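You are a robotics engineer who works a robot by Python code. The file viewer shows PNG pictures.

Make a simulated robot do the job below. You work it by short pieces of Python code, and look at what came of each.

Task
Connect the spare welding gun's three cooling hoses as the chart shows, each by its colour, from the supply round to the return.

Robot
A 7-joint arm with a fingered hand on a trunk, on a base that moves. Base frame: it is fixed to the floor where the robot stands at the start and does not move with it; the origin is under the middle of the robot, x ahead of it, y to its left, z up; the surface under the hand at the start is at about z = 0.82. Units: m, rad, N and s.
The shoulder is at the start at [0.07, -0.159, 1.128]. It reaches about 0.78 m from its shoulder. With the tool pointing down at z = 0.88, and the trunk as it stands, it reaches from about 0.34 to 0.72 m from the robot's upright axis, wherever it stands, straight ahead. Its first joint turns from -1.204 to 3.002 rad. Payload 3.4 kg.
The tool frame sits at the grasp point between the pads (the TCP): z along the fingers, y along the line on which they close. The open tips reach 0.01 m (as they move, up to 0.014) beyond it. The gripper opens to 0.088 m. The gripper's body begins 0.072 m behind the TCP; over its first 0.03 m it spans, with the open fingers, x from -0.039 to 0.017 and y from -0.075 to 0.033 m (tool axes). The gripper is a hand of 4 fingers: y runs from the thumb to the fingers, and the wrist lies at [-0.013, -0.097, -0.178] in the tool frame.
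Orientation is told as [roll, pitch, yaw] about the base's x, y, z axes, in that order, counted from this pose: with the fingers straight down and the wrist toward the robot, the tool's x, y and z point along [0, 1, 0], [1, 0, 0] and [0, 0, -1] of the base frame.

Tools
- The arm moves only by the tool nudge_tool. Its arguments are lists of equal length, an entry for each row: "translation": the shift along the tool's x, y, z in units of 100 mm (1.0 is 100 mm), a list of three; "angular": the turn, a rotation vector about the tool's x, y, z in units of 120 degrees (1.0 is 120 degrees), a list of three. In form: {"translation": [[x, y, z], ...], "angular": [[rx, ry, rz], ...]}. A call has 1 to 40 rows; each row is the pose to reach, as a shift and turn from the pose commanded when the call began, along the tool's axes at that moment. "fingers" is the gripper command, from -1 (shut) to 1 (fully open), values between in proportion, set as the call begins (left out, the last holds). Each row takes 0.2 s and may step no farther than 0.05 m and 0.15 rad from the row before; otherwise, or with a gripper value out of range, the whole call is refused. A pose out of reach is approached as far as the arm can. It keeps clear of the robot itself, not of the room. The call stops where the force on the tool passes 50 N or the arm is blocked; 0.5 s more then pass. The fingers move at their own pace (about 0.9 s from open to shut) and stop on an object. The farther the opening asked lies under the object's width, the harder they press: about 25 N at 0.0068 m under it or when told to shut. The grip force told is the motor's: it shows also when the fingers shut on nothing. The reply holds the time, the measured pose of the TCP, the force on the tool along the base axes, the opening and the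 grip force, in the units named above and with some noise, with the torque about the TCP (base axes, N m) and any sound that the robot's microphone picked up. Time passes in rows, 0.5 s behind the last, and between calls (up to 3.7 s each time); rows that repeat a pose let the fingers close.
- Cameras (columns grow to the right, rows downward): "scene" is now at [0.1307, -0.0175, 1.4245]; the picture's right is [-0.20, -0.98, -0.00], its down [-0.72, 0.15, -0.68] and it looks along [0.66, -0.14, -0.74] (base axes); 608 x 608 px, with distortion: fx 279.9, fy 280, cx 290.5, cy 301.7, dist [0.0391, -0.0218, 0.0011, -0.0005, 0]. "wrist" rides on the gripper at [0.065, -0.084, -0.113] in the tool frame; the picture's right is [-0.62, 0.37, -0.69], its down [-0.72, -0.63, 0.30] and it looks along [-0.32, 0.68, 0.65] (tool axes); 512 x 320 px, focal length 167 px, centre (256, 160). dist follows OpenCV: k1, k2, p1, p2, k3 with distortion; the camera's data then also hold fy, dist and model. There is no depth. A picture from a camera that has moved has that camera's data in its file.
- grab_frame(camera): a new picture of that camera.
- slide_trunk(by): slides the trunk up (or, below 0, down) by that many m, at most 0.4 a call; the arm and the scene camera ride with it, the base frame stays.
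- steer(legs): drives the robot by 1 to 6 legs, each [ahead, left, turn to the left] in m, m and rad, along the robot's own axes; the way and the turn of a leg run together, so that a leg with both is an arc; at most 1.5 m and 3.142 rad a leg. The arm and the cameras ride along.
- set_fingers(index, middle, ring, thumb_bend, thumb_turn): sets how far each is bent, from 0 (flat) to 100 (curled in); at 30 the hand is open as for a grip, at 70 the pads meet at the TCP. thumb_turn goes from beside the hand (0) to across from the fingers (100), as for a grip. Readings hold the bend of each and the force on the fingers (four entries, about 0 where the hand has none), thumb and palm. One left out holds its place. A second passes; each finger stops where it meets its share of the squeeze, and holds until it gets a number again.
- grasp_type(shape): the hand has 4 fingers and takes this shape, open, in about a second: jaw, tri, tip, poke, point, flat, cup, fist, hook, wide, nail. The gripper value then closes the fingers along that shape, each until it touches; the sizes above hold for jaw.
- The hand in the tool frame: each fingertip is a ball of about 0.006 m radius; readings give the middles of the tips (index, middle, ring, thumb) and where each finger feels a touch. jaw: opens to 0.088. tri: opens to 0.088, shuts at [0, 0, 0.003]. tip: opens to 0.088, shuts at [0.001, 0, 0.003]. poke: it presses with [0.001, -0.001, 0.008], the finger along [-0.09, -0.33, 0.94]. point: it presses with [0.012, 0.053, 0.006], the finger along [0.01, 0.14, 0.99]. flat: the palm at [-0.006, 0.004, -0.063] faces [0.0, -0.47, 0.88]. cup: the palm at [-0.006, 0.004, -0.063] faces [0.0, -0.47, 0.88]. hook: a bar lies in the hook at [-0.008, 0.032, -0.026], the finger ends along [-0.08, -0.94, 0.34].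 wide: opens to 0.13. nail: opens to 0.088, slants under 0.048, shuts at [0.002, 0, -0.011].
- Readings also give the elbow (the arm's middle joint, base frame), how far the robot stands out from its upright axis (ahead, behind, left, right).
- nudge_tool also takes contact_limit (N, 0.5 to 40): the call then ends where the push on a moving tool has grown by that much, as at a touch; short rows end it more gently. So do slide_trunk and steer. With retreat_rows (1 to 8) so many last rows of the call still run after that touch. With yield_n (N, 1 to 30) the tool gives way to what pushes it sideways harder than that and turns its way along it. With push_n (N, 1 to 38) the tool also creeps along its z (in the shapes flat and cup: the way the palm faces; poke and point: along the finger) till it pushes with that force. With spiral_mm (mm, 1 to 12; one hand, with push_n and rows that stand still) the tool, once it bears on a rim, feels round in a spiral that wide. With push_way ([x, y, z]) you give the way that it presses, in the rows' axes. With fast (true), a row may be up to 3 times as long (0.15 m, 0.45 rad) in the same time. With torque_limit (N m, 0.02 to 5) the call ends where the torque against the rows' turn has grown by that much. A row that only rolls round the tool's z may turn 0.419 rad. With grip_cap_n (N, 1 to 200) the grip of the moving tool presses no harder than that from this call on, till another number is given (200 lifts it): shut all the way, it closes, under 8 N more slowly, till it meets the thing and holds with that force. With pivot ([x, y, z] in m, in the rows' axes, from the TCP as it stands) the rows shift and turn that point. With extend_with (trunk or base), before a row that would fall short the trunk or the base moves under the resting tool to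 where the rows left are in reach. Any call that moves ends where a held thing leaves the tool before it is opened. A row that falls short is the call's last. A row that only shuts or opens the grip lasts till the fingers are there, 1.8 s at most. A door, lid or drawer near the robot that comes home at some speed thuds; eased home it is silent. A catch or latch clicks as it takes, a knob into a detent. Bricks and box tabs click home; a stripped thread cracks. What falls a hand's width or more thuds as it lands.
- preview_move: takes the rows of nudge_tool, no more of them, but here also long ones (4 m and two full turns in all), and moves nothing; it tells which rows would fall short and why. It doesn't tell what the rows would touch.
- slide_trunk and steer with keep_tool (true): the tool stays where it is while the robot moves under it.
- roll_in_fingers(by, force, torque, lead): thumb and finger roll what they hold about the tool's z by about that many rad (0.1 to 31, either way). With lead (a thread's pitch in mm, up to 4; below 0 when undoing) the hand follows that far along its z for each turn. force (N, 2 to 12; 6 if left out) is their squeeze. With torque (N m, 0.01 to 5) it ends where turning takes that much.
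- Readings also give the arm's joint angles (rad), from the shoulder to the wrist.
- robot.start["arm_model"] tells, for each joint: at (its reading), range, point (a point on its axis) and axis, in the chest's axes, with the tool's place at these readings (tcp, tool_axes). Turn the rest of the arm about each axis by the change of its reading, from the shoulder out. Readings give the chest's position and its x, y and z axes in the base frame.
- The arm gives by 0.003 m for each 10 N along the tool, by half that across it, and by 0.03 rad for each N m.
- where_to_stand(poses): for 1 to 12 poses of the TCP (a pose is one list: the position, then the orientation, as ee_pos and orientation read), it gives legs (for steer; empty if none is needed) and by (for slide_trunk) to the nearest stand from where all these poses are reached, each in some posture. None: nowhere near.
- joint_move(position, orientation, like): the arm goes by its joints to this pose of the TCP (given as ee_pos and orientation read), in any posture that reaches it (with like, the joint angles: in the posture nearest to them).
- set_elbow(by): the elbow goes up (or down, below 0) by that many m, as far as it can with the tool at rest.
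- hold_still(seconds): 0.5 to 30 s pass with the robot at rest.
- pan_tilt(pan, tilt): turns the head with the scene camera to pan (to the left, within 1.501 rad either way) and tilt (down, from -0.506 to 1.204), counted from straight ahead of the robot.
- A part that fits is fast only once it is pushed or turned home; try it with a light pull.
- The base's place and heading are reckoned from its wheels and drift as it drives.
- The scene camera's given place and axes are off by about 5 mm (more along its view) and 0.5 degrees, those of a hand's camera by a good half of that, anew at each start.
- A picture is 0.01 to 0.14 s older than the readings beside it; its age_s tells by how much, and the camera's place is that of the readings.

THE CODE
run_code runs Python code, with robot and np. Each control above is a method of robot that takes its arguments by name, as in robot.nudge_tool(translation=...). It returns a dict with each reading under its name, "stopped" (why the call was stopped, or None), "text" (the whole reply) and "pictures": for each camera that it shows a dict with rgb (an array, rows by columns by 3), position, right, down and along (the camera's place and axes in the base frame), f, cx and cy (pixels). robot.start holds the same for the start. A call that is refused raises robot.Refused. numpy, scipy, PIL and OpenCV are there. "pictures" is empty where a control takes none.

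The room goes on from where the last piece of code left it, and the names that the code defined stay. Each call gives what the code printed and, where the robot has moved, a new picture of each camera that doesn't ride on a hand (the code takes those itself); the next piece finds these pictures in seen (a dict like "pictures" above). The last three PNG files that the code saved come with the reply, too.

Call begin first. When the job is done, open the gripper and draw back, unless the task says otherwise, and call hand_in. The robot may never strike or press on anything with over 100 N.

Request:
begin()

```text
The code runs in /workdir/runs/start0.
clock: 0.0
ee_pos: [0.5417, -0.0902, 1.1385]
orientation: [0.001, 0.0, 0.001]
force: [0.4, -0.2, -0.4]
ft_torque: [0.05, -0.01, 0.0]
gripper_width: 0.0876
grip_force: 0.1
shape: jaw
bend: [30.0, 30.0, 30.0, 30.0, 97.0]
finger forces: [0.1, 0.1, 0.0, 0.0, 0.1, 0.0]
fingertips: [[0.0054, 0.0494, 0.0018], [-0.009, 0.0501, 0.0028], [-0.0227, 0.0499, 0.0004], [0.0, -0.0501, -0.0002]]
joint angles: [2.915, -0.168, 0.033, 1.689, 0.154, -0.578, 0.021]
elbow: [0.1603, -0.1093, 1.3895]
trunk travel left (down, up): [-0.75, 0.09]
robot x, y, heading: [-0.0018, 0.0015, 0.002]
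stands out: [0.605, 0.225, 0.222, 0.222]
chest position: [-0.0002, -0.0008, 1.1266]
chest axes: [[1.0, 0.0, -0.0004], [0.0, 1.0, 0.0006], [0.0004, -0.0006, 1.0]]
head pan, tilt: [-0.204, 0.826]
at 0 s; pictures: scene
```

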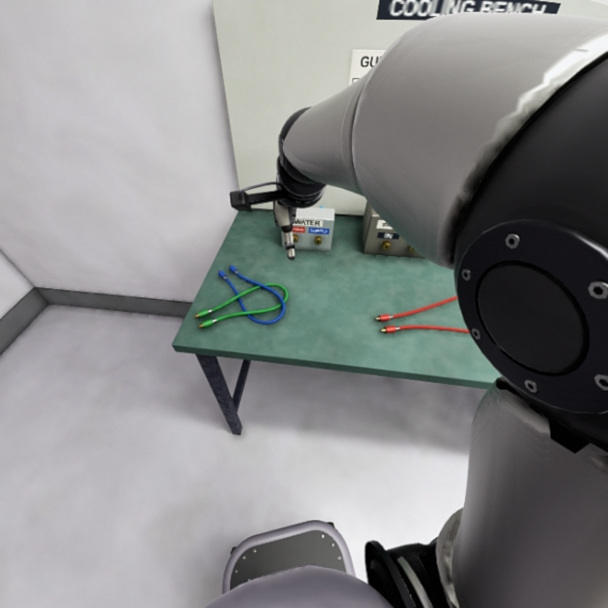

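```python
from PIL import Image
import json
print(robot.start.keys())
print(robot.start['arm_model'])
r=robot.grab_frame(camera='wrist')
print(r.keys())
p=r['pictures']['wrist']
print({k:v for k,v in p.items() if k!='rgb'})
Image.fromarray(p['rgb']).resize((1024,640)).save('w.png')
print({k:v for k,v in robot.start['pictures']['scene'].items() if k!='rgb'})
```

```text
dict_keys(['stopped', 'text', 'clock', 'ee_pos', 'orientation', 'force', 'ft_torque', 'gripper_width', 'grip_force', 'shape', 'bend', 'finger forces', 'fingertips', 'joint angles', 'elbow', 'trunk travel left (down, up)', 'robot x, y, heading', 'stands out', 'chest position', 'chest axes', 'head pan, tilt', 'pictures', 'arm_model'])
{'at': [2.9154, -0.1679, 0.03281, 1.68878, 0.15307, -0.57683, 0.02112], 'range': [[-1.15192, 2.96706], [-0.40143, 2.56563], [-2.56563, 2.56563], [0.03491, 2.51327], [-2.86234, 2.86234], [-2.00713, 2.00713], [-3.00197, 3.00197]], 'point': [[0.0695, -0.0914, 0.0004], [0.0695, -0.1581, 0.0004], [0.088, -0.144, 0.081], [0.1591, -0.1102, 0.2626], [0.2565, -0.1042, 0.2572], [0.4434, -0.1018, 0.1895], [0.4765, -0.1018, 0.1456]], 'axis': [[0.0, -1.0, 0.0006], [0.9746, -0.0001, -0.2239], [0.2208, 0.1678, 0.9608], [-0.0694, 0.9853, -0.1561], [0.9401, 0.0122, -0.3407], [0.0177, -0.9998, 0.013], [0.6022, 0.0003, -0.7983]], 'slides': [False, False, False, False, False, False, False], 'tcp': [0.5403, -0.0891, 0.0117], 'tool_axes': [[-0.0008, 1.0, -0.0002], [1.0, 0.0008, 0.0005], [0.0005, -0.0002, -1.0]]}
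dict_keys(['stopped', 'text', 'taken', 'pictures'])
{'position': array([ 0.4567, -0.0263,  1.2519]), 'right': array([ 0.3695, -0.6206,  0.6916]), 'down': array([-0.6295, -0.7146, -0.3049]), 'along': array([ 0.6835, -0.3227, -0.6548]), 'f': 167.4, 'cx': 256.0, 'cy': 160.0, 'age_s': 0.08}
{'position': array([ 0.1307, -0.0175,  1.4245]), 'right': array([-2.024e-01, -9.793e-01, -5.000e-04]), 'down': array([-0.7203,  0.1493, -0.6774]), 'along': array([ 0.6635, -0.1368, -0.7356]), 'f': 279.9, 'cx': 290.5, 'cy': 301.7, 'fy': 280.0, 'dist': array([ 0.0391, -0.0218,  0.0011, -0.0005,  0.    ]), 'model': 'radial', 'age_s': 0.082}
at 0 s; pictures: w.png
```

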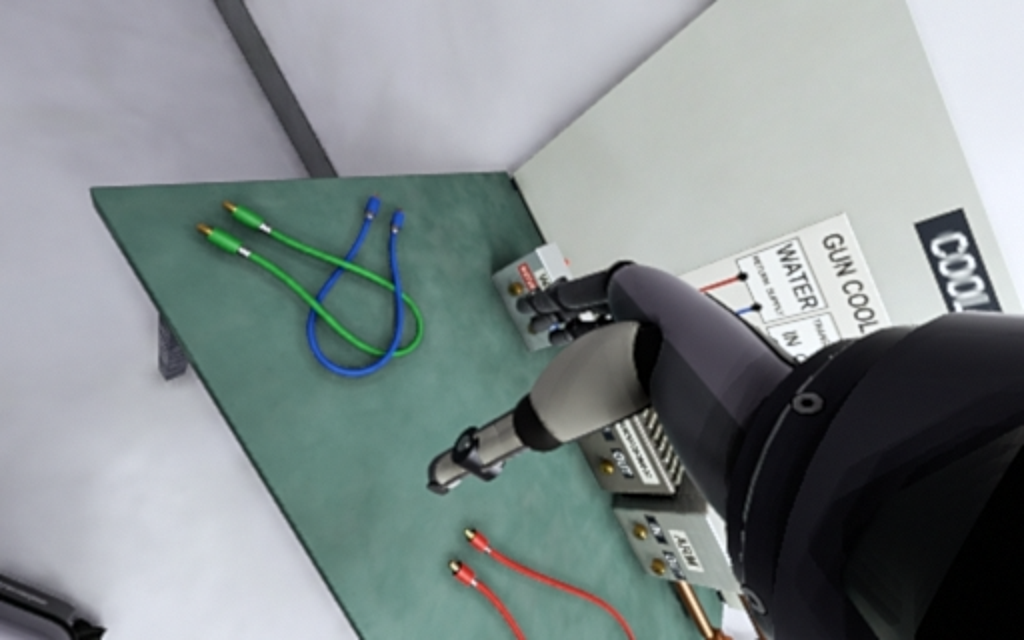

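```python
import cv2
from scipy.spatial.transform import Rotation as Rot
R0=np.array([[0,1,0],[1,0,0],[0,0,-1.]]).T
def ori2R(o): return Rot.from_euler('xyz',o).as_matrix()@R0
def R2ori(R): return Rot.from_matrix(R@R0.T).as_euler('xyz')
S={'last':robot.start}
def upd(r,show=True):
    if 'ee_pos' in r: S['last']=r
    if show:
        print('t',r.get('clock'),'stop',r.get('stopped'),'pos',r.get('ee_pos'),'ori',r.get('orientation'),'F',r.get('force'),'T',r.get('ft_torque'),'w',r.get('gripper_width'),'gf',r.get('grip_force'))
    return r
r=upd(robot.set_elbow(by=-0.3))
print(r['text'])
```

```text
t 2.6 stop None pos [0.542, -0.0907, 1.1382] ori [0.001, 0.0, 0.001] F [0.1, -0.4, -0.1] T [0.01, 0.0, 0.0] w 0.0876 gf 0.1
clock: 2.6
ee_pos: [0.542, -0.0907, 1.1382]
orientation: [0.001, 0.0, 0.001]
force: [0.1, -0.4, -0.1]
ft_torque: [0.01, 0.0, 0.0]
gripper_width: 0.0876
grip_force: 0.1
shape: jaw
bend: [30.0, 30.0, 30.0, 30.0, 97.0]
finger forces: [0.0, 0.0, 0.0, 0.1, 0.0, 0.0]
fingertips: [[0.0054, 0.0494, 0.0018], [-0.009, 0.0501, 0.0028], [-0.0227, 0.0499, 0.0004], [0.0, -0.0501, -0.0002]]
joint angles: [2.173, 0.724, 1.395, 1.689, -1.628, -1.37, 0.974]
elbow: [0.2622, -0.3247, 1.253]
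out of reach, approached as far as the arm can: row 1
trunk travel left (down, up): [-0.75, 0.09]
robot x, y, heading: [-0.0018, 0.0015, 0.002]
stands out: [0.605, 0.225, 0.222, 0.393]
chest position: [-0.0001, -0.0013, 1.1269]
chest axes: [[1.0, -0.0001, -0.0005], [0.0001, 1.0, 0.001], [0.0005, -0.001, 1.0]]
head pan, tilt: [-0.204, 0.826]
at 3 s; pictures: scene
```

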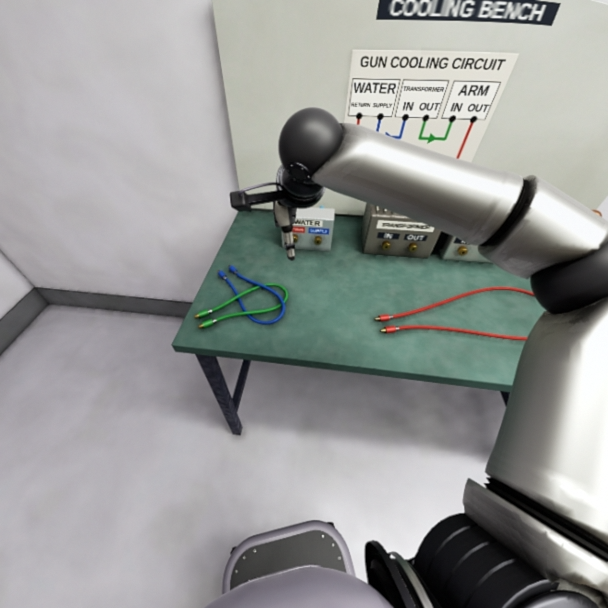

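```python
def cur():
    r=S['last']; return np.array(r['ee_pos'],float), ori2R(r['orientation'])
def rows_to(p0,Ra,wps,step=0.03,astep=0.1):
    # wps: list of (p,R) absolute; rows relative to (p0,Ra)
    T=[];A=[]
    pp,Rp=p0,Ra
    for (p,R) in wps:
        p=np.array(p,float)
        if R is None: R=Rp
        rv=Rot.from_matrix(Rp.T@R).as_rotvec()
        n=max(1,int(np.ceil(max(np.linalg.norm(p-pp)/step,np.linalg.norm(rv)/astep))))
        for i in range(1,n+1):
            pi=pp+(p-pp)*i/n; Ri=Rp@Rot.from_rotvec(rv*i/n).as_matrix()
            T.append((Ra.T@(pi-p0)/0.1).tolist()); A.append((Rot.from_matrix(Ra.T@Ri).as_rotvec()/(2*np.pi/3)).tolist())
        pp,Rp=p,R
    return T,A
def notes(r):
    for l in r['text'].split('\n'):
        k=l.split(':')[0]
        if k not in ('clock','ee_pos','orientation','force','ft_torque','gripper_width','grip_force','shape','bend','finger forces','fingertips','joint angles','elbow','trunk travel left (down, up)','robot x, y, heading','stands out','chest position','chest axes','head pan, tilt') and not l.startswith('at '):
            print('   >',l)
def goto(p,R=None,step=0.03,astep=0.1,show=True,**kw):
    p0,Ra=cur()
    T,A=rows_to(p0,Ra,[(p,R)],step,astep)
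    assert len(T)<=40,len(T)
    r=robot.nudge_tool(translation=T,angular=A,**kw)
    upd(r,show); notes(r)
    return r
def prev(wps):
    p0,Ra=cur()
    T,A=rows_to(p0,Ra,wps,0.1,0.3)
    r=robot.preview_move(translation=T,angular=A)
    print(r['text']); return r
def save(rgb,name,box=None,scale=2):
    im=Image.fromarray(rgb)
    if box: im=im.crop(box)
    im=im.resize((int(im.width*scale),int(im.height*scale)),Image.BICUBIC); im.save(name)
def grab(cam):
    return robot.grab_frame(camera=cam)['pictures'][cam]
prev([([0.35,-0.45,1.05],ori2R([0,0,-0.6]))])
r=goto([0.35,-0.45,1.05],ori2R([0,0,-0.6]))
print(r['joint angles'],r['elbow'])
```

```text
every row is in reach
fingertips at the last pose, as now bent (base frame): [[0.392, -0.473, 1.049], [0.385, -0.485, 1.048], [0.377, -0.496, 1.051], [0.307, -0.421, 1.05]]
t 6.1 stop None pos [0.3487, -0.4497, 1.0506] ori [-0.002, 0.003, -0.598] F [0.9, -0.1, -0.5] T [0.01, 0.01, 0.0] w 0.0876 gf 0.0
   > joints allow a turn about the tool's z of: [0.698, -2.094]
[2.34, 1.967, 1.351, 2.138, -1.997, -1.656, 0.658] [0.0176, -0.427, 1.0707]
at 6 s; pictures: scene
```

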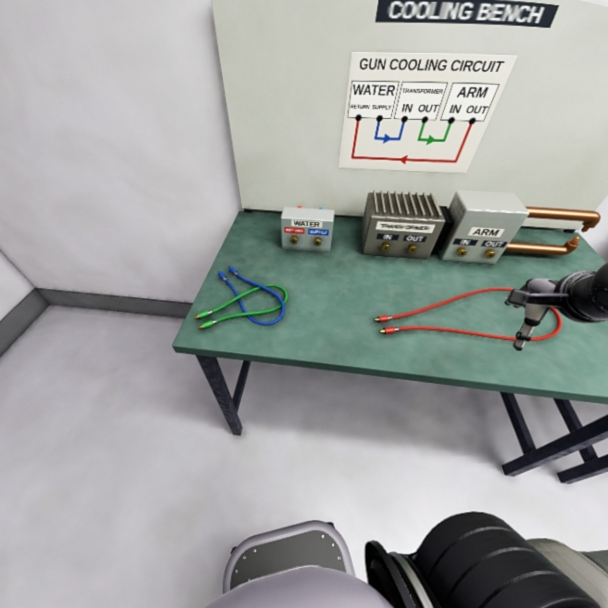

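```python
p=seen['scene']; P0=p
save(p['rgb'],'a.png',(320,40,540,180),4.5)
save(p['rgb'],'b.png',(270,180,608,360),3.5)
save(p['rgb'],'c.png',(180,240,320,350),7)
def ray(p,u,v):
    if 'dist' in p:
        K=np.array([[p['f'],0,p['cx']],[0,p.get('fy',p['f']),p['cy']],[0,0,1]])
        x,y=cv2.undistortPoints(np.array([[[u,v]]],float),K,np.array(p['dist'],float))[0,0]
    else:
        x,y=(u-p['cx'])/p['f'],(v-p['cy'])/p['f']
    d=p['right']*x+p['down']*y+p['along']
    return np.array(p['position'],float),d/np.linalg.norm(d)
def onz(p,u,v,z):
    o,d=ray(p,u,v); return o+d*(z-o[2])/d[2]
def proj(p,X):
    X=np.atleast_2d(np.array(X,float))-p['position']
    c=np.stack([X@p['right'],X@p['down'],X@p['along']],1)
    if 'dist' in p:
        K=np.array([[p['f'],0,p['cx']],[0,p.get('fy',p['f']),p['cy']],[0,0,1]])
        return cv2.projectPoints(c,np.zeros(3),np.zeros(3),K,np.array(p['dist'],float))[0][:,0]
    return np.stack([c[:,0]/c[:,2]*p['f']+p['cx'],c[:,1]/c[:,2]*p['f']+p['cy']],1)
def tri(obs):
    A=np.zeros((3,3));b=np.zeros(3)
    for p,u,v in obs:
        o,d=ray(p,u,v);M=np.eye(3)-np.outer(d,d);A+=M;b+=M@o
    X=np.linalg.solve(A,b)
    return X,[np.round(proj(p,X)[0]-[u,v],1).tolist() for p,u,v in obs]
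for n,(u,v) in dict(FL=(173,346),BL=(240,209),FR=(600,397),wbl=(282,249),wbr=(331,250),tbl=(364,253),tbr=(430,258),abl=(442,259),abr=(497,264),g1=(197,316),g2=(200,327),b1=(220,272),b2=(231,267),r1=(375,320),r2=(381,331),rend=(560,320)).items():
    print(n,onz(p,u,v,0.82).round(3))
```

```text
FL [0.59  0.195 0.82 ]
BL [ 1.246 -0.031  0.82 ]
FR [ 0.258 -0.749  0.82 ]
wbl [ 0.937 -0.154  0.82 ]
wbr [ 0.895 -0.324  0.82 ]
tbl [ 0.855 -0.431  0.82 ]
tbr [ 0.782 -0.64   0.82 ]
abl [ 0.769 -0.677  0.82 ]
abr [ 0.707 -0.838  0.82 ]
g1 [0.68  0.137 0.82 ]
g2 [0.639 0.128 0.82 ]
b1 [0.856 0.067 0.82 ]
b2 [0.874 0.031 0.82 ]
r1 [ 0.564 -0.348  0.82 ]
r2 [ 0.525 -0.348  0.82 ]
rend [ 0.463 -0.843  0.82 ]
at 6 s; pictures: a.png, b.png, c.png
```

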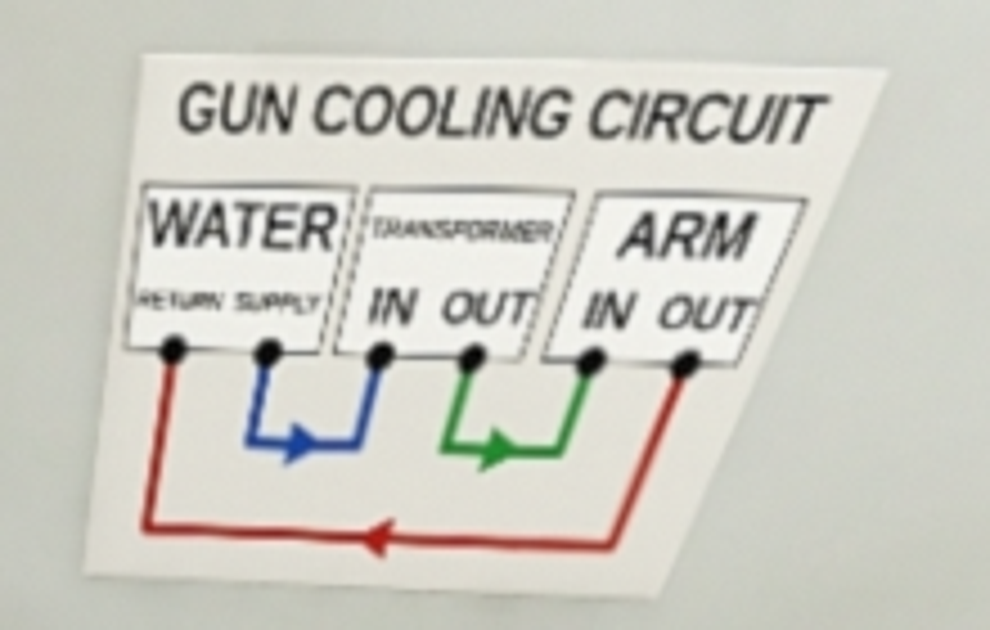

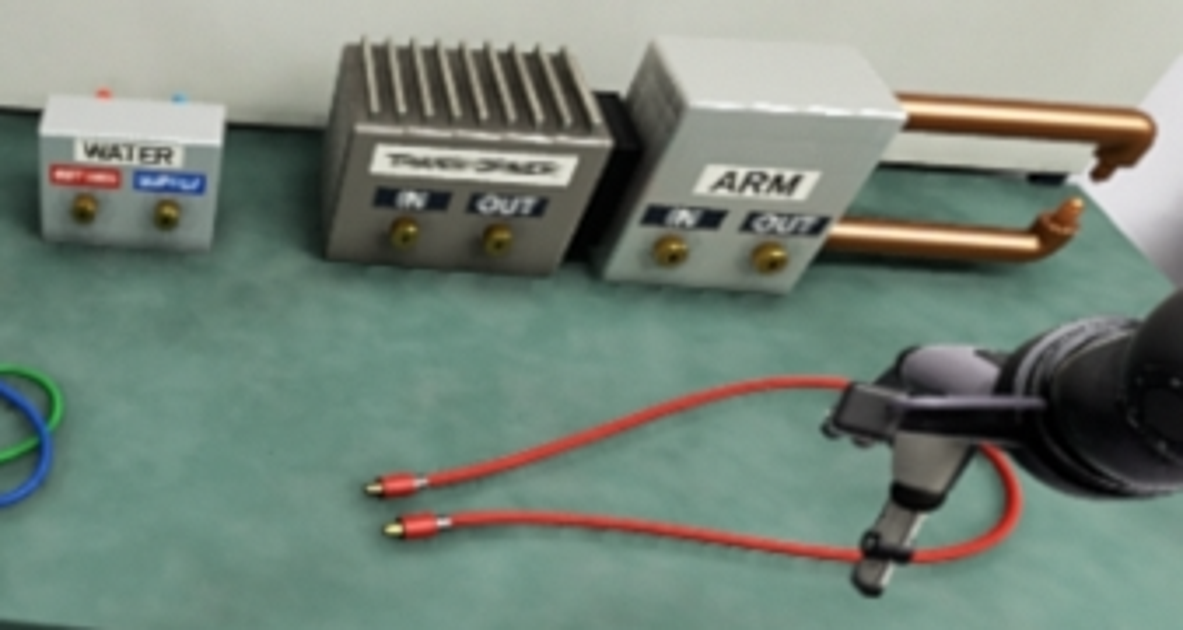

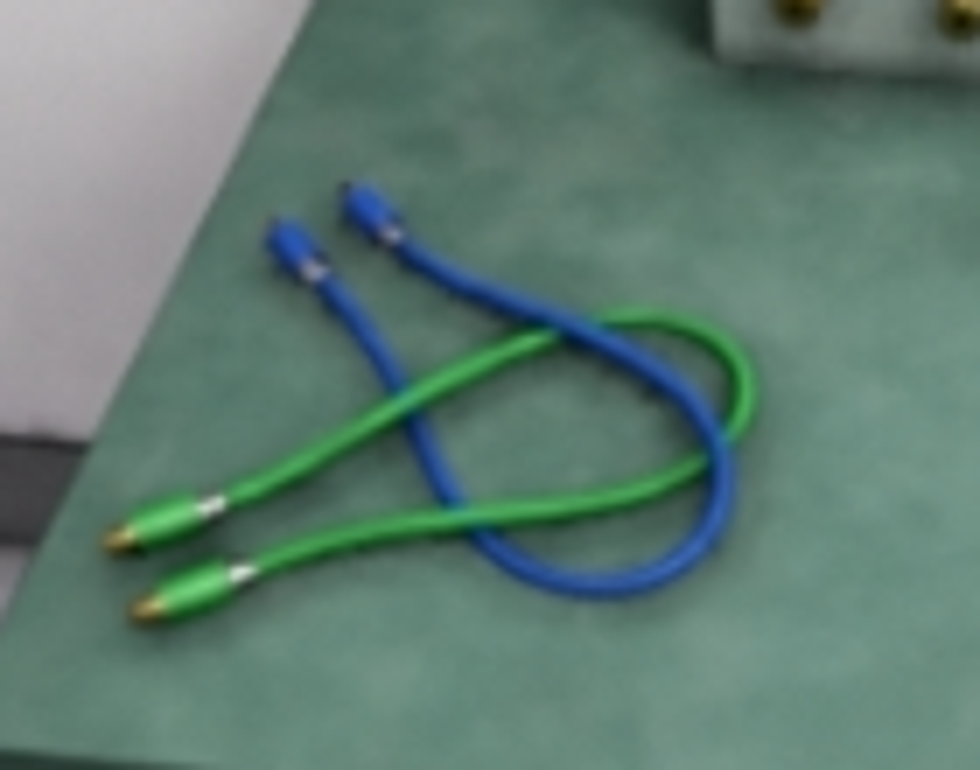

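```python
AM=robot.start['arm_model']
qat=np.array(AM['at']);qrng=np.array(AM['range']);JP=np.array(AM['point']);JA=np.array(AM['axis']);JA/=np.linalg.norm(JA,axis=1)[:,None]
TCP0=np.array(AM['tcp']);TA0=np.array(AM['tool_axes']).T
def fk(q,full=False):
    R=np.eye(3);t=np.zeros(3);pts=[];axs=[]
    for i in range(7):
        pts.append(R@JP[i]+t);axs.append(R@JA[i])
        Ri=Rot.from_rotvec(JA[i]*(q[i]-qat[i])).as_matrix()
        t=R@(JP[i]-Ri@JP[i])+t;R=R@Ri
    if full: return R@TCP0+t,R@TA0,np.array(pts),np.array(axs)
    return R@TCP0+t,R@TA0
r=S['last']
p,R=fk(r['joint angles']);C=np.array(r['chest axes']).T
print(C@p+r['chest position'],r['ee_pos'],R2ori(C@R),r['stands out'])
r=goto([0.05,-0.55,1.05],ori2R([0,0,-1.2]))
print(r['stands out'],r['joint angles'])
r=upd(robot.pan_tilt(pan=0,tilt=1.2))
p=grab('wrist');save(p['rgb'],'w.png')
```

```text
[ 0.3470019  -0.45004959  1.051777  ] [0.3487, -0.4497, 1.0506] [-2.60979102e-03 -1.49737819e-04 -6.00168086e-01] [0.401, 0.225, 0.222, 0.508]
t 9.8 stop None pos [0.0508, -0.5494, 1.0508] ori [0.004, 0.002, -1.203] F [-0.5, 0.6, 0.3] T [-0.01, -0.03, -0.01] w 0.0876 gf 0.1
   > joints allow a turn about the tool's z of: [0.175, -3.142]
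[0.225, 0.225, 0.222, 0.615] [2.395, 2.557, 1.97, 2.142, -2.197, -2.004, 0.232]
t 11.0 stop None pos [0.051, -0.5493, 1.0508] ori [0.004, 0.002, -1.203] F [-0.8, -0.5, 0.2] T [0.0, 0.02, 0.0] w 0.0876 gf 0.0
at 11 s; pictures: scene, w.png
```

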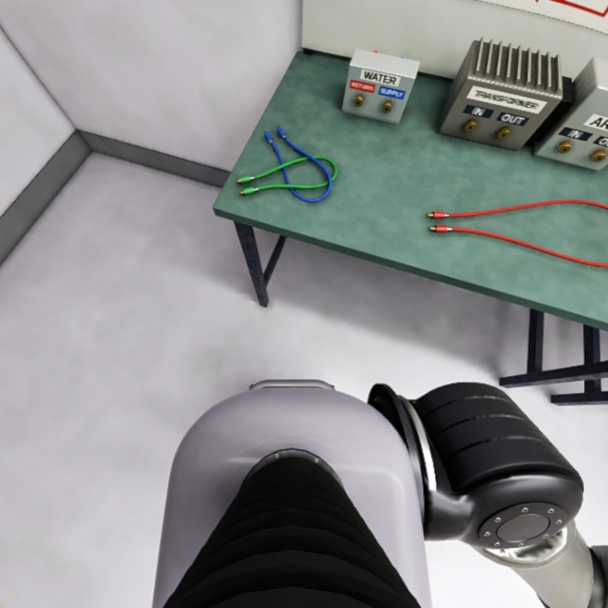

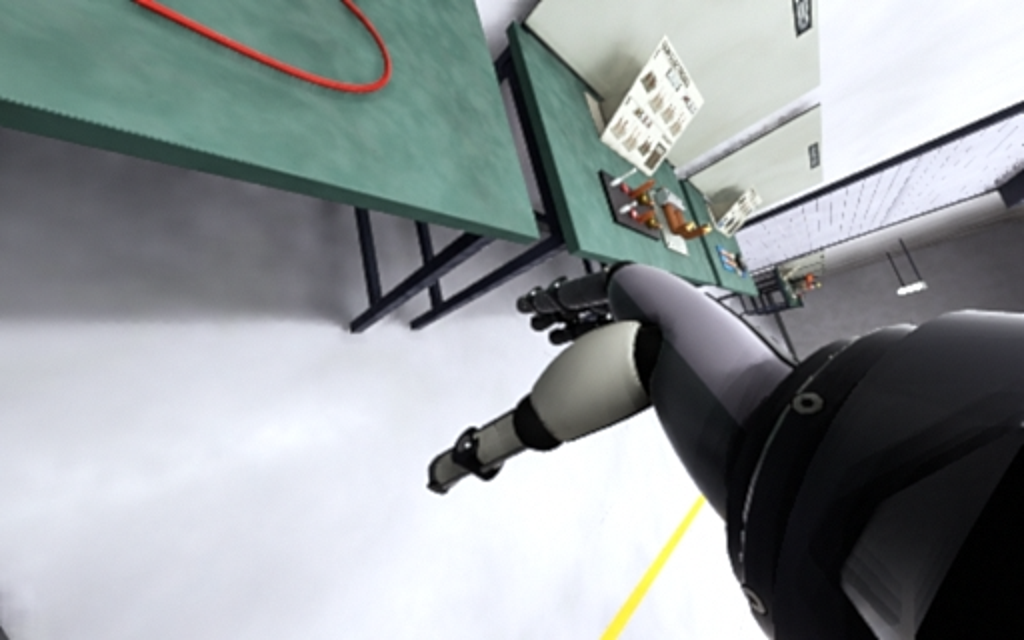

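```python
TH=-0.338
def Rz(a): return Rot.from_rotvec([0,0,a]).as_matrix()
def Ry(a): return Rot.from_rotvec([0,a,0]).as_matrix()
def Rx(a): return Rot.from_rotvec([a,0,0]).as_matrix()
def B(u,v,z): return Rz(TH)@np.array([u,v,z],float)
def toB(p): return (Rz(-TH)@np.array(p,float).T).T
def rod(a,t):
    K=np.array([[0,-a[2],a[1]],[a[2],0,-a[0]],[-a[1],a[0],0]]);return np.eye(3)+np.sin(t)*K+(1-np.cos(t))*K@K
def fk(q,full=False):
    R=np.eye(3);t=np.zeros(3);pts=[];axs=[]
    for i in range(7):
        pts.append(R@JP[i]+t);axs.append(R@JA[i])
        Ri=rod(JA[i],q[i]-qat[i])
        t=R@(JP[i]-Ri@JP[i])+t;R=R@Ri
    if full: return R@TCP0+t,R@TA0,np.array(pts),np.array(axs)
    return R@TCP0+t,R@TA0
def ik1(p,R,q,it=60):
    q=q.copy()
    for k in range(it):
        pc,Rc,pts,axs=fk(q,True)
        e=np.r_[p-pc,0.3*cv2.Rodrigues(R@Rc.T)[0].ravel()]
        if np.linalg.norm(e)<3e-4: return q,pts
        J=np.vstack([np.cross(axs,pc-pts).T,0.3*axs.T])
        dq=J.T@np.linalg.solve(J@J.T+1e-4*np.eye(6),e)
        m=np.abs(dq).max()
        if m>0.5:dq*=0.5/m
        q=np.clip(q+dq,qrng[:,0]+0.02,qrng[:,1]-0.02)
    return None,None
rng=np.random.default_rng(0)
def ikbest(p,R,stand,cz=1.127,n=16):
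    # stand (x,y,h) in the same frame as p,R
    Rb=Rz(stand[2]);pc=Rb.T@(np.array(p)-[stand[0],stand[1],cz]);Rc=Rb.T@R
    best=(-1,None,None)
    for k in range(n):
        q0=np.array([2.2,0.8,1.2,1.6,-1.3,-1.0,0.5])+rng.normal(size=7)*np.array([.6,.6,.8,.4,1.2,.8,1.5])
        q,pts=ik1(pc,Rc,np.clip(q0,qrng[:,0],qrng[:,1]))
        if q is None or pts[3][2]+cz<0.97: continue
        m=np.minimum(q-qrng[:,0],qrng[:,1]-q).min()
        if m>best[0]:best=(round(m,2),q.round(2),(pts[3]+[0,0,cz]).round(2))
    return best
def handR(head,tilt=0,roll=0):
    # plug heading 'head' along tool -x; tilt: fingers lean toward the plug's tip; roll: about the plug axis
    return Rz(head)@Rx(roll)@Ry(-tilt)@Rz(np.pi/2)@R0
print(handR(0,0.3).round(2))
import time;t0=time.time()
for tilt in (0,0.35):
  for sv in (0.1,0.25,0.4):
    for h in (0,0.5):
      print('port',tilt,sv,h,ikbest([0.9,0.0,0.87],handR(0,tilt),(0.25,sv,h)))
print(time.time()-t0)
for head in (0.6,1.57,2.1):
  for st in [(0.25,0.3,0),(0.25,0.1,0.8),(0.25,-0.1,1.2)]:
      pt=[0.8,0.33,0.83] if head<1 else [0.58,0.33,0.83]
      print('pick',head,st,ikbest(pt,handR(head),st))
```

```text
[[-0.96  0.    0.3 ]
 [ 0.    1.    0.  ]
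 [-0.3   0.   -0.96]]
port 0 0.1 0 (-1, None, None)
port 0 0.1 0.5 (np.float64(0.87), array([ 1.86,  1.  ,  0.61,  0.9 , -0.25, -1.12, -1.69]), array([ 0.23, -0.38,  1.15]))
port 0 0.25 0 (-1, None, None)
port 0 0.25 0.5 (-1, None, None)
port 0 0.4 0 (-1, None, None)
port 0 0.4 0.5 (-1, None, None)
port 0.35 0.1 0 (np.float64(0.87), array([ 1.56,  0.51,  1.23,  0.9 , -0.7 , -0.85, -1.66]), array([ 0.33, -0.27,  1.12]))
port 0.35 0.1 0.5 (np.float64(1.15), array([ 1.7 ,  1.36,  1.12,  1.36, -0.84, -0.77, -1.56]), array([ 0.15, -0.43,  1.13]))
port 0.35 0.25 0 (np.float64(0.42), array([ 1.4 ,  0.57,  1.6 ,  0.45, -0.85, -1.25, -1.98]), array([ 0.32, -0.28,  1.09]))
port 0.35 0.25 0.5 (np.float64(0.96), array([ 1.96,  1.43,  0.74,  0.99, -0.5 , -1.05, -2.04]), array([ 0.13, -0.43,  1.13]))
port 0.35 0.4 0 (-1, None, None)
port 0.35 0.4 0.5 (-1, None, None)
4.38482928276062
pick 0.6 (0.25, 0.3, 0) (np.float64(0.42), array([ 1.35,  0.03,  1.58,  0.45, -1.03, -1.51, -1.82]), array([ 0.34, -0.14,  1.07]))
pick 0.6 (0.25, 0.1, 0.8) (np.float64(1.05), array([ 1.73,  0.8 ,  0.79,  1.11, -0.36, -0.96, -1.65]), array([ 0.28, -0.34,  1.14]))
pick 0.6 (0.25, -0.1, 1.2) (-1, None, None)
pick 1.57 (0.25, 0.3, 0) (np.float64(0.63), array([ 1.59,  0.3 ,  1.17,  1.67, -0.95, -1.37, -1.97]), array([ 0.34, -0.22,  1.12]))
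pick 1.57 (0.25, 0.1, 0.8) (np.float64(0.81), array([ 1.72,  0.73,  0.98,  1.7 , -0.78, -1.09, -1.77]), array([ 0.29, -0.33,  1.15]))
pick 1.57 (0.25, -0.1, 1.2) (np.float64(0.83), array([ 1.72,  0.58,  0.79,  1.1 , -0.37, -1.18, -1.95]), array([ 0.31, -0.3 ,  1.15]))
pick 2.1 (0.25, 0.3, 0) (np.float64(0.49), array([ 1.67,  0.12,  1.08,  1.62, -0.98, -1.52, -2.35]), array([ 0.35, -0.17,  1.14]))
pick 2.1 (0.25, 0.1, 0.8) (np.float64(0.7), array([ 1.78,  0.5 ,  0.88,  1.58, -0.73, -1.31, -2.2 ]), array([ 0.32, -0.27,  1.16]))
pick 2.1 (0.25, -0.1, 1.2) (np.float64(0.48), array([ 1.67,  0.34,  0.66,  0.8 , -0.33, -1.52, -2.41]), array([ 0.34, -0.24,  1.13]))
at 11 s; pictures: none, as the robot has not moved
```

```python
r=goto([0.25,-0.5,1.1],ori2R([0,0,-0.3]))
def drive_to(u,v,h,**kw):
    x,y,hd=S['last']['robot x, y, heading']
    tgt=B(u,v,0);d=Rz(-hd)@(tgt-[x,y,0]);dh=(h+TH)-hd
    # arc compensation: way and turn run together
    if abs(dh)>1e-3:
        d=Rz(-dh/2)@d*((dh/2)/np.sin(dh/2))
    r=robot.steer(legs=[[float(d[0]),float(d[1]),float(dh)]],**kw);upd(r);notes(r)
    x,y,hd=r['robot x, y, heading'];print('stand',toB([x,y,0])[:2].round(3),round(hd-TH,3))
    return r
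r=drive_to(0.0,0.0,0.0)
r=drive_to(0.2,0.1,0.0)
r=upd(robot.pan_tilt(pan=0,tilt=0.8))
```

```text
t 13.6 stop None pos [0.2487, -0.5004, 1.099] ori [-0.006, 0.0, -0.303] F [-0.2, -0.3, 0.2] T [0.0, -0.01, 0.0] w 0.0876 gf 0.1
   > joints allow a turn about the tool's z of: [1.745, -1.396]
t 15.3 stop None pos [0.07, -0.5548, 1.0991] ori [-0.006, -0.001, -0.643] F [-0.1, -0.4, -0.4] T [0.02, -0.01, 0.03] w 0.0876 gf 0.1
stand [0.001 0.001] -0.003
t 17.4 stop None pos [0.2943, -0.5267, 1.0989] ori [-0.007, 0.001, -0.64] F [0.1, -0.3, -0.1] T [-0.03, 0.0, 0.0] w 0.0876 gf 0.0
stand [0.2   0.103] 0.005
t 18.6 stop None pos [0.2939, -0.5268, 1.0989] ori [-0.007, 0.0, -0.64] F [1.1, -0.2, -0.3] T [0.02, 0.01, 0.04] w 0.0876 gf 0.0
at 19 s; pictures: scene
```

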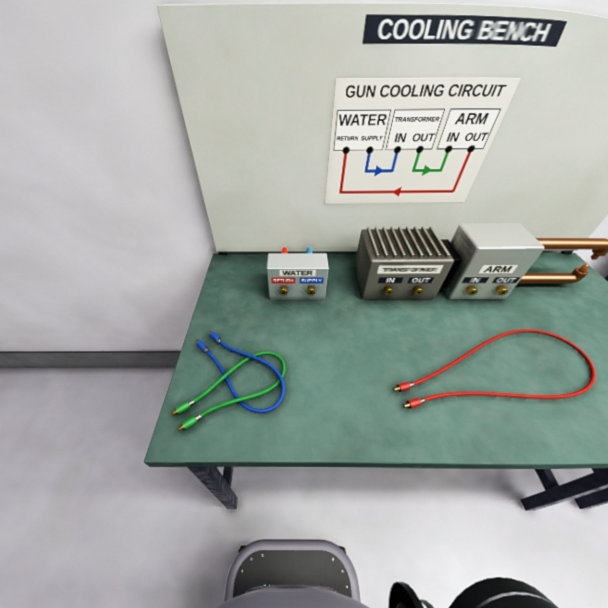

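```python
def avg(cam,n=4):
    ps=[grab(cam) for i in range(n)]
    p=dict(ps[-1]);p['rgb']=np.mean([q['rgb'].astype(float) for q in ps],0).round().astype(np.uint8)
    for k in ('position','right','down','along'): p[k]=np.mean([q[k] for q in ps],0)
    return p
from PIL import ImageDraw
def zoom(p,name,box,scale,marks=None,grid=10):
    im=Image.fromarray(p['rgb']).crop(box);im=im.resize((int(im.width*scale),int(im.height*scale)),Image.BICUBIC)
    d=ImageDraw.Draw(im)
    if grid:
        for x in range((box[0]//grid+1)*grid,box[2],grid):
            X=(x-box[0]+0.5)*scale;d.line([X,0,X,6],fill=(255,255,0));d.text((X-8,7),str(x),fill=(255,255,0))
        for y in range((box[1]//grid+1)*grid,box[3],grid):
            Y=(y-box[1]+0.5)*scale;d.line([0,Y,6,Y],fill=(255,255,0));d.text((8,Y-5),str(y),fill=(255,255,0))
    if marks is not None:
        for (x,y) in marks:
            X=(x-box[0]+0.5)*scale;Y=(y-box[1]+0.5)*scale;d.line([X-4,Y,X+4,Y],fill=(255,0,255));d.line([X,Y-4,X,Y+4],fill=(255,0,255))
    im.save(name)
P1=avg('scene')
zoom(P1,'a.png',(255,215,535,315),4.5)
zoom(P1,'b.png',(160,320,300,440),7)
zoom(P1,'c.png',(380,320,608,420),5)
```

```text
at 19 s; pictures: a.png, b.png, c.png
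```

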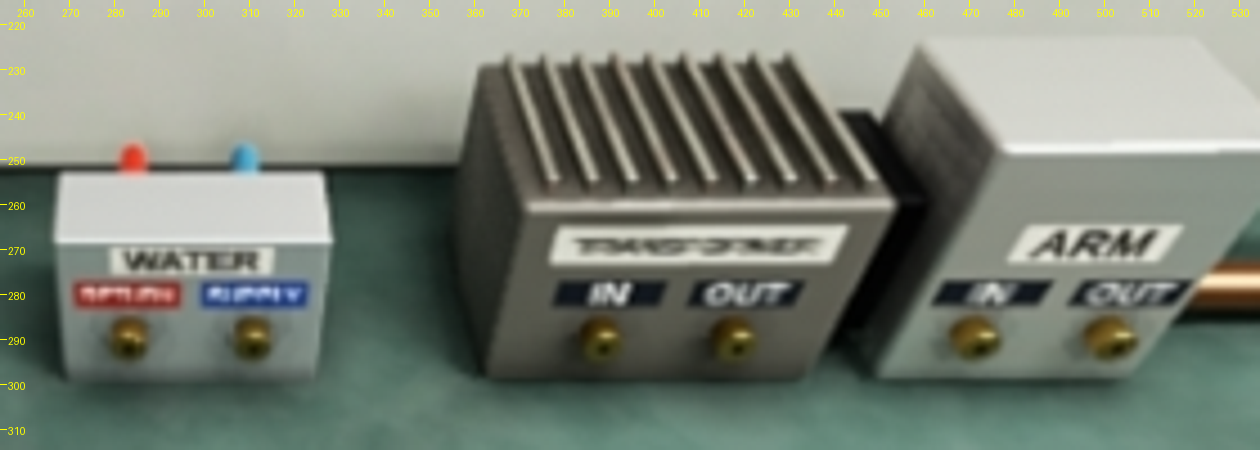

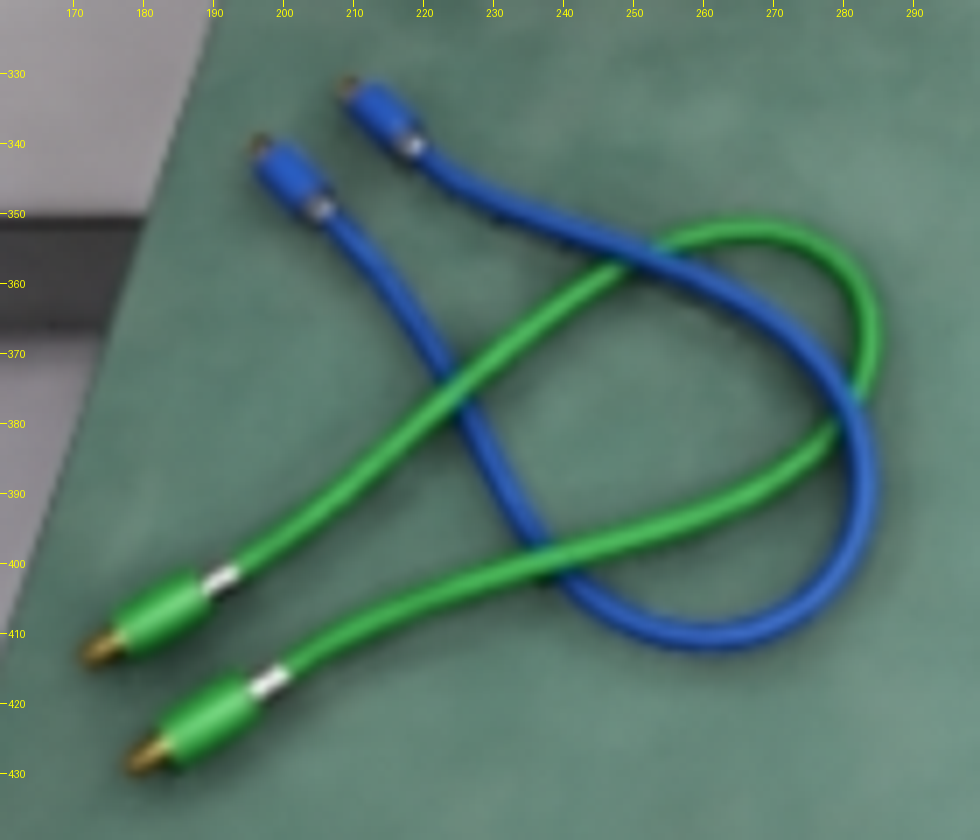

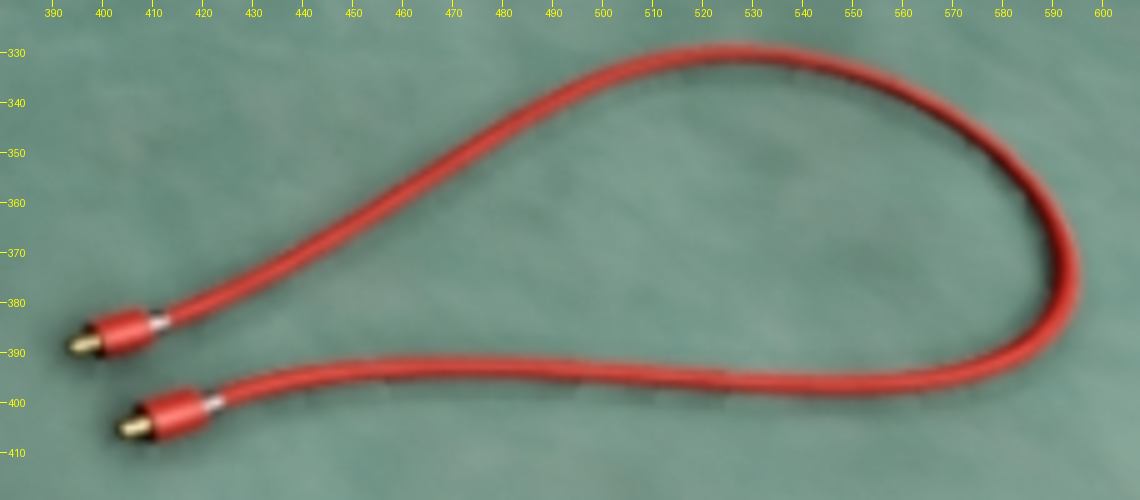

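```python
np.set_printoptions(suppress=True,precision=4)
def zb(p,u,v,z=0.83): return toB(onz(p,u,v,z))
for n,pts in dict(b1=[(196,339.5),(197.5,341.5),(203.5,347),(206,350)],b2=[(208.5,331.5),(210.5,333.5),(216.5,338.5),(219.5,341)],g1=[(171,413.5),(176.5,410.3),(188.5,403.8),(193.5,401)],g2=[(177.5,429),(183,425.7),(195,418.6),(200,415.7)],r1=[(393,389),(399.5,387.3),(409.5,384.7),(413.5,383.5)]).items():
    X=np.array([zb(P1,*q) for q in pts]);print(n,X[:,:2].round(3).tolist(),np.linalg.norm(np.diff(X,axis=0),axis=1).round(3),np.degrees(np.arctan2(*(X[0]-X[-1])[[1,0]])))
def plen(pts): X=np.array([zb(P1,*q,0.825) for q in pts]);return np.linalg.norm(np.diff(X,axis=0),axis=1).sum()
print('blue',plen([(206,350),(215,362),(225,377),(238,399),(248,408),(261,410.5),(274,407),(282,397),(282,380),(272,367),(252,356),(230,348),(219.5,341)]))
print('green',plen([(193.5,401),(225,376),(251,356),(266,352),(279,357),(284,367),(280,380),(265,390),(238,399),(215,407),(200,415.7)]))
print('red',plen([(413,383),(440,369),(470,351),(500,335),(527,330),(555,336),(580,352),(593,372),(587,388),(565,396),(520,395),(470,392),(440,395),(424,399)]))
for n,q in dict(FL=(145,461),FR=(600,465),BL=(213,253),wbl=(269.5,299),wbr=(324.5,299),tbl=(363,298.5),tbr=(433,298.5),abl=(450,298.5),abr=(505,298.5)).items(): print(n,zb(P1,*q,0.82))
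for n,a,b in [('ret',(294.3,240.5),(283.3,291.3)),('sup',(318.3,242),(310.7,291.3)),('tin',(386,248),(388.7,291.5)),('tout',(412.5,249.3),(418.7,291.5)),('ain',(462,252.7),(472.7,291.3)),('aout',(490.5,254.5),(503,291.3))]:
    X,e=tri([(P0,*a),(P1,*b)]);print(n,toB(X),e)
X,e=tri([(P0,173,346),(P1,145,461)]);print(toB(X),e)
```

```text
b1 [[0.779, 0.349], [0.772, 0.344], [0.755, 0.324], [0.746, 0.316]] [0.008 0.026 0.012] 45.200409759654626
b2 [[0.805, 0.322], [0.799, 0.315], [0.782, 0.296], [0.774, 0.287]] [0.01  0.025 0.012] 48.225579902549896
g1 [[0.584, 0.356], [0.591, 0.346], [0.605, 0.324], [0.612, 0.314]] [0.012 0.026 0.011] 123.55233407712562
g2 [[0.552, 0.332], [0.559, 0.323], [0.573, 0.302], [0.579, 0.293]] [0.011 0.026 0.011] 123.97504643089918
r1 [[0.64, -0.134], [0.645, -0.15], [0.651, -0.175], [0.654, -0.185]] [0.016 0.026 0.011] 105.45894168474784
blue 0.5328489651840972
green 0.49844656095101453
red 1.0188823055829068
FL [0.4968 0.3819 0.82  ]
FR [ 0.4898 -0.4983  0.82  ]
BL [1.1751 0.384  0.82  ]
wbl [0.939  0.1652 0.82  ]
wbr [ 0.9391 -0.0037  0.82  ]
tbl [ 0.9414 -0.1218  0.82  ]
tbr [ 0.9416 -0.334   0.82  ]
abl [ 0.9417 -0.385   0.82  ]
abr [ 0.9421 -0.5493  0.82  ]
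ret [0.9233 0.1208 0.8682] [[-0.2, 0.1], [0.2, -0.1]]
sup [0.9237 0.0402 0.8686] [[-0.5, 0.2], [0.5, -0.3]]
tin [ 0.9265 -0.1856  0.8641] [[-0.0, -0.0], [0.0, -0.0]]
tout [ 0.9161 -0.2654  0.874 ] [[-0.0, -0.0], [-0.0, -0.0]]
ain [ 0.9145 -0.4148  0.8762] [[0.0, -0.1], [-0.1, 0.1]]
aout [ 0.9121 -0.4965  0.8788] [[-0.0, -0.0], [-0.0, -0.0]]
[0.5008 0.3884 0.8054] [[-0.1, -0.0], [0.2, -0.0]]
at 19 s; pictures: none, as the robot has not moved
```

```python
def HR(head,tilt=0.3,roll=0): return Rz(TH)@handR(head,tilt,roll)
def stateB():
    p,R=cur();Rb=Rz(-TH)@R
    return toB(p),Rb
wp=[(B(0.6,-0.15,1.08),HR(-0.7,0.15)),(B(0.7,0.05,1.0),HR(0,0.3))]
prev(wp)
for p,R in wp: r=goto(p,R)
print(r['joint angles'],r['elbow'])
r=upd(robot.grasp_type(shape='tri'));print(r['bend'],r['fingertips'])
def fing(f,n=5,**kw):
    r=robot.nudge_tool(translation=[[0,0,0]]*n,angular=[[0,0,0]]*n,fingers=f,**kw);upd(r);notes(r);return r
for f in (0,-0.3,-0.6,-0.9):
    r=fing(f);print(f,r['bend'],r['fingertips'])
r=fing(-0.3)
p=grab('wrist');save(p['rgb'],'w.png')
```

```text
every row is in reach
fingertips at the last pose, as now bent (base frame): [[0.689, -0.136, 0.996], [0.702, -0.139, 0.999], [0.714, -0.144, 1.006], [0.66, -0.231, 0.998]]
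t 22.3 stop None pos [0.5161, -0.3389, 1.0791] ori [-0.15, -0.001, 0.529] F [0.3, 0.6, -0.1] T [-0.02, -0.01, -0.01] w 0.0876 gf 0.1
   > joints allow a turn about the tool's z of: [4.538, -2.793]
t 24.4 stop None pos [0.6767, -0.1833, 1.0009] ori [-0.302, 0.001, 1.235] F [-0.3, 0.0, -1.0] T [-0.03, -0.01, -0.02] w 0.0877 gf 0.1
   > joints allow a turn about the tool's z of: [3.142, -2.618]
[1.845, 0.908, 1.372, 1.852, -1.176, -0.873, -0.834] [0.3498, -0.3982, 1.1771]
t 25.3 stop None pos [0.6767, -0.1832, 1.001] ori [-0.302, 0.002, 1.234] F [0.5, 0.8, 0.3] T [-0.01, 0.01, 0.0] w 0.0865 gf 0.0
[31.0, 30.0, 91.0, 30.0, 97.0] [[0.0076, 0.0487, 0.0014], [-0.0077, 0.0502, 0.0031], [-0.0208, -0.0055, -0.0417], [0.0, -0.0501, -0.0002]]
t 27.3 stop None pos [0.6766, -0.1832, 1.001] ori [-0.302, 0.002, 1.234] F [0.1, 0.1, 0.2] T [0.01, 0.0, 0.02] w 0.0438 gf 0.1
   > mean force: [0.1, 0.11, 0.31]
   > joints allow a turn about the tool's z of: [3.142, -2.618]
0 [50.0, 50.0, 95.0, 51.0, 100.0] [[0.0075, 0.0283, 0.003], [-0.0076, 0.0281, 0.0032], [-0.0214, -0.0062, -0.0471], [-0.0008, -0.0291, 0.0031]]
t 28.9 stop None pos [0.6767, -0.1832, 1.001] ori [-0.302, 0.002, 1.234] F [-0.1, 0.0, -0.4] T [0.01, -0.02, -0.01] w 0.0305 gf 0.1
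   > mean force: [-0.01, -0.04, -0.06]
   > joints allow a turn about the tool's z of: [3.142, -2.618]
-0.3 [56.0, 56.0, 95.0, 56.0, 100.0] [[0.0074, 0.0217, 0.0027], [-0.008, 0.0203, 0.0026], [-0.0201, -0.006, -0.0462], [0.0002, -0.0217, 0.0036]]
t 30.7 stop None pos [0.6767, -0.1832, 1.001] ori [-0.302, 0.002, 1.234] F [-0.1, -0.4, 0.4] T [0.01, 0.01, -0.03] w 0.0175 gf 0.1
   > mean force: [-0.03, -0.02, 0.04]
   > joints allow a turn about the tool's z of: [3.142, -2.618]
-0.6 [62.0, 62.0, 95.0, 62.0, 100.0] [[0.0071, 0.0142, 0.0036], [-0.0072, 0.0151, 0.0026], [-0.0201, -0.006, -0.0462], [-0.0002, -0.0146, 0.0034]]
t 32.3 stop None pos [0.6767, -0.1832, 1.001] ori [-0.302, 0.002, 1.234] F [0.4, 0.8, -0.2] T [0.03, 0.0, 0.0] w 0.003 gf 0.0
   > mean force: [-0.29, 0.16, -0.03]
   > joints allow a turn about the tool's z of: [3.142, -2.618]
-0.9 [68.0, 68.0, 95.0, 69.0, 100.0] [[0.0072, 0.0085, 0.003], [-0.0073, 0.0076, 0.0027], [-0.0214, -0.0059, -0.047], [0.001, -0.0086, 0.0038]]
t 34.1 stop None pos [0.6767, -0.1832, 1.001] ori [-0.302, 0.002, 1.234] F [-0.2, 0.3, -0.8] T [-0.02, 0.01, -0.01] w 0.0294 gf 0.1
   > mean force: [0.05, 0.17, -0.14]
   > joints allow a turn about the tool's z of: [3.142, -2.618]
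at 34 s; pictures: scene, w.png
```

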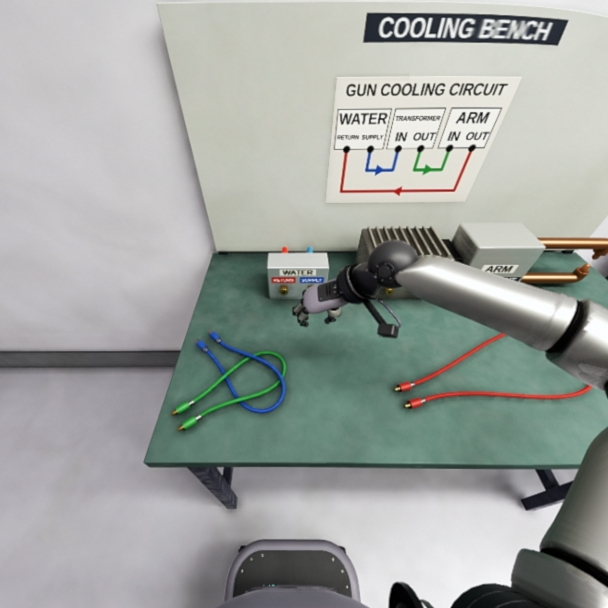

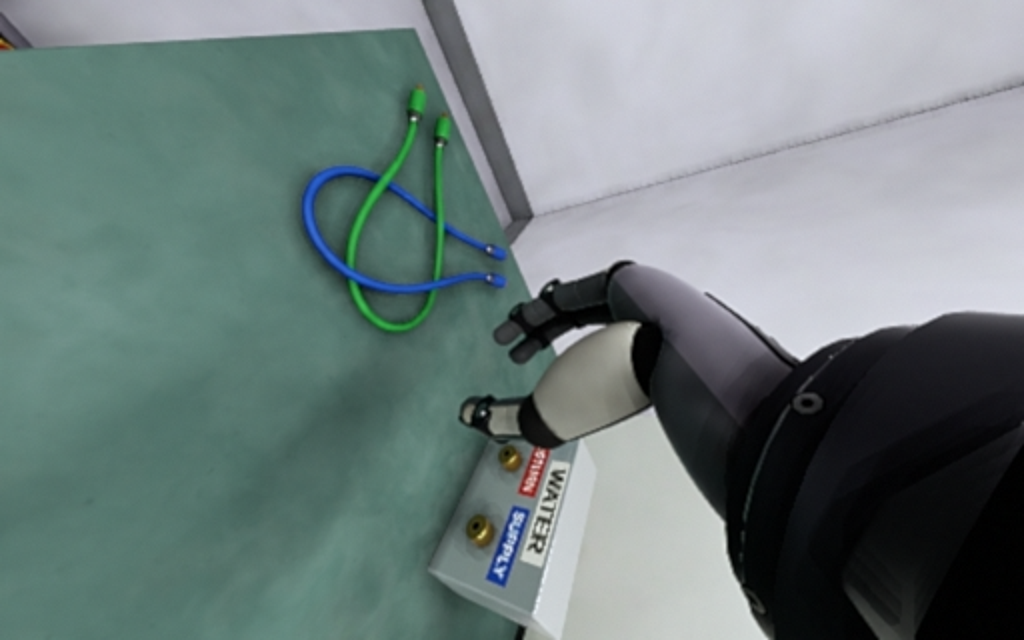

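```python
def gob(u,v,z,head=None,tilt=0.3,roll=0,**kw):
    r=goto(B(u,v,z),None if head is None else HR(head,tilt,roll),**kw)
    if kw.get('show',True): print('   B',toB(r['ee_pos']))
    return r
def tips():
    p,R=cur();return toB(p+np.array(S['last']['fingertips'])@R.T)
W=[]
def wsnap(n=3):
    p=avg('wrist',n);p['tcp'],p['R']=cur();p['q']=S['last']['joint angles'];W.append(p);return p
wsnap()
gob(0.75,0.0,0.86,0)
r=gob(0.75,0.0,0.81,0,contact_limit=2.0,step=0.002)
print(tips())
r=upd(robot.hold_still(seconds=0.5));print(tips(),r['finger forces'])
gob(0.75,0.0,0.87,0)
wsnap()
gob(0.84,0.04,0.88,0);wsnap()
save(W[-1]['rgb'],'a.png',scale=2.5);save(W[-2]['rgb'],'b.png',scale=2.5)
```

```text
t 36.0 stop None pos [0.7078, -0.2505, 0.857] ori [-0.297, 0.0, 1.235] F [0.3, 0.5, 1.0] T [-0.01, -0.01, -0.01] w 0.0294 gf 0.0
   > joints allow a turn about the tool's z of: [0.349, -2.269]
   B [ 0.7508 -0.0016  0.857 ]
t 39.8 stop stopped in row 16: the force on the tool changed by as much as was asked; the commanded pose now lies on the row's line, as far along as the tool got pos [0.7067, -0.2482, 0.8332] ori [-0.297, 0.0, 1.235] F [-0.1, 0.7, 0.1] T [0.03, -0.01, -0.02] w 0.0301 gf 0.1
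   > touch: [[0.0106, 0.0219, 0.0102], -, -, -]
   > joints allow a turn about the tool's z of: [0.349, -2.269]
   > stopped in row 16: the force on the tool changed by as much as was asked; the commanded pose now lies on the row's line, as far along as the tool got
   B [0.749  0.0002 0.8332]
[[ 0.7425  0.021   0.8282]
 [ 0.7562  0.0211  0.8325]
 [ 0.7557 -0.0057  0.8844]
 [ 0.7497 -0.0231  0.8304]]
t 40.3 stop None pos [0.7067, -0.2483, 0.8332] ori [-0.297, 0.0, 1.235] F [0.3, 0.9, 0.5] T [0.04, 0.0, -0.05] w 0.0301 gf 0.0
[[ 0.7425  0.0209  0.8282]
 [ 0.7562  0.021   0.8325]
 [ 0.7558 -0.0058  0.8844]
 [ 0.7498 -0.0232  0.8304]] [0.4, 0.0, 0.0, 0.1, 0.1, 0.1]
t 41.2 stop None pos [0.7078, -0.2484, 0.8694] ori [-0.297, 0.0, 1.235] F [0.9, -0.3, 0.0] T [-0.01, -0.01, -0.01] w 0.0307 gf 0.0
   > joints allow a turn about the tool's z of: [0.349, -2.269]
   B [0.7501 0.0004 0.8694]
t 43.2 stop None pos [0.8047, -0.2411, 0.8813] ori [-0.305, 0.0, 1.235] F [-0.3, 0.9, 0.1] T [-0.01, 0.01, 0.03] w 0.0305 gf 0.1
   > joints allow a turn about the tool's z of: [0.524, -0.524]
   B [0.8391 0.0394 0.8813]
at 43 s; pictures: scene, a.png, b.png
```

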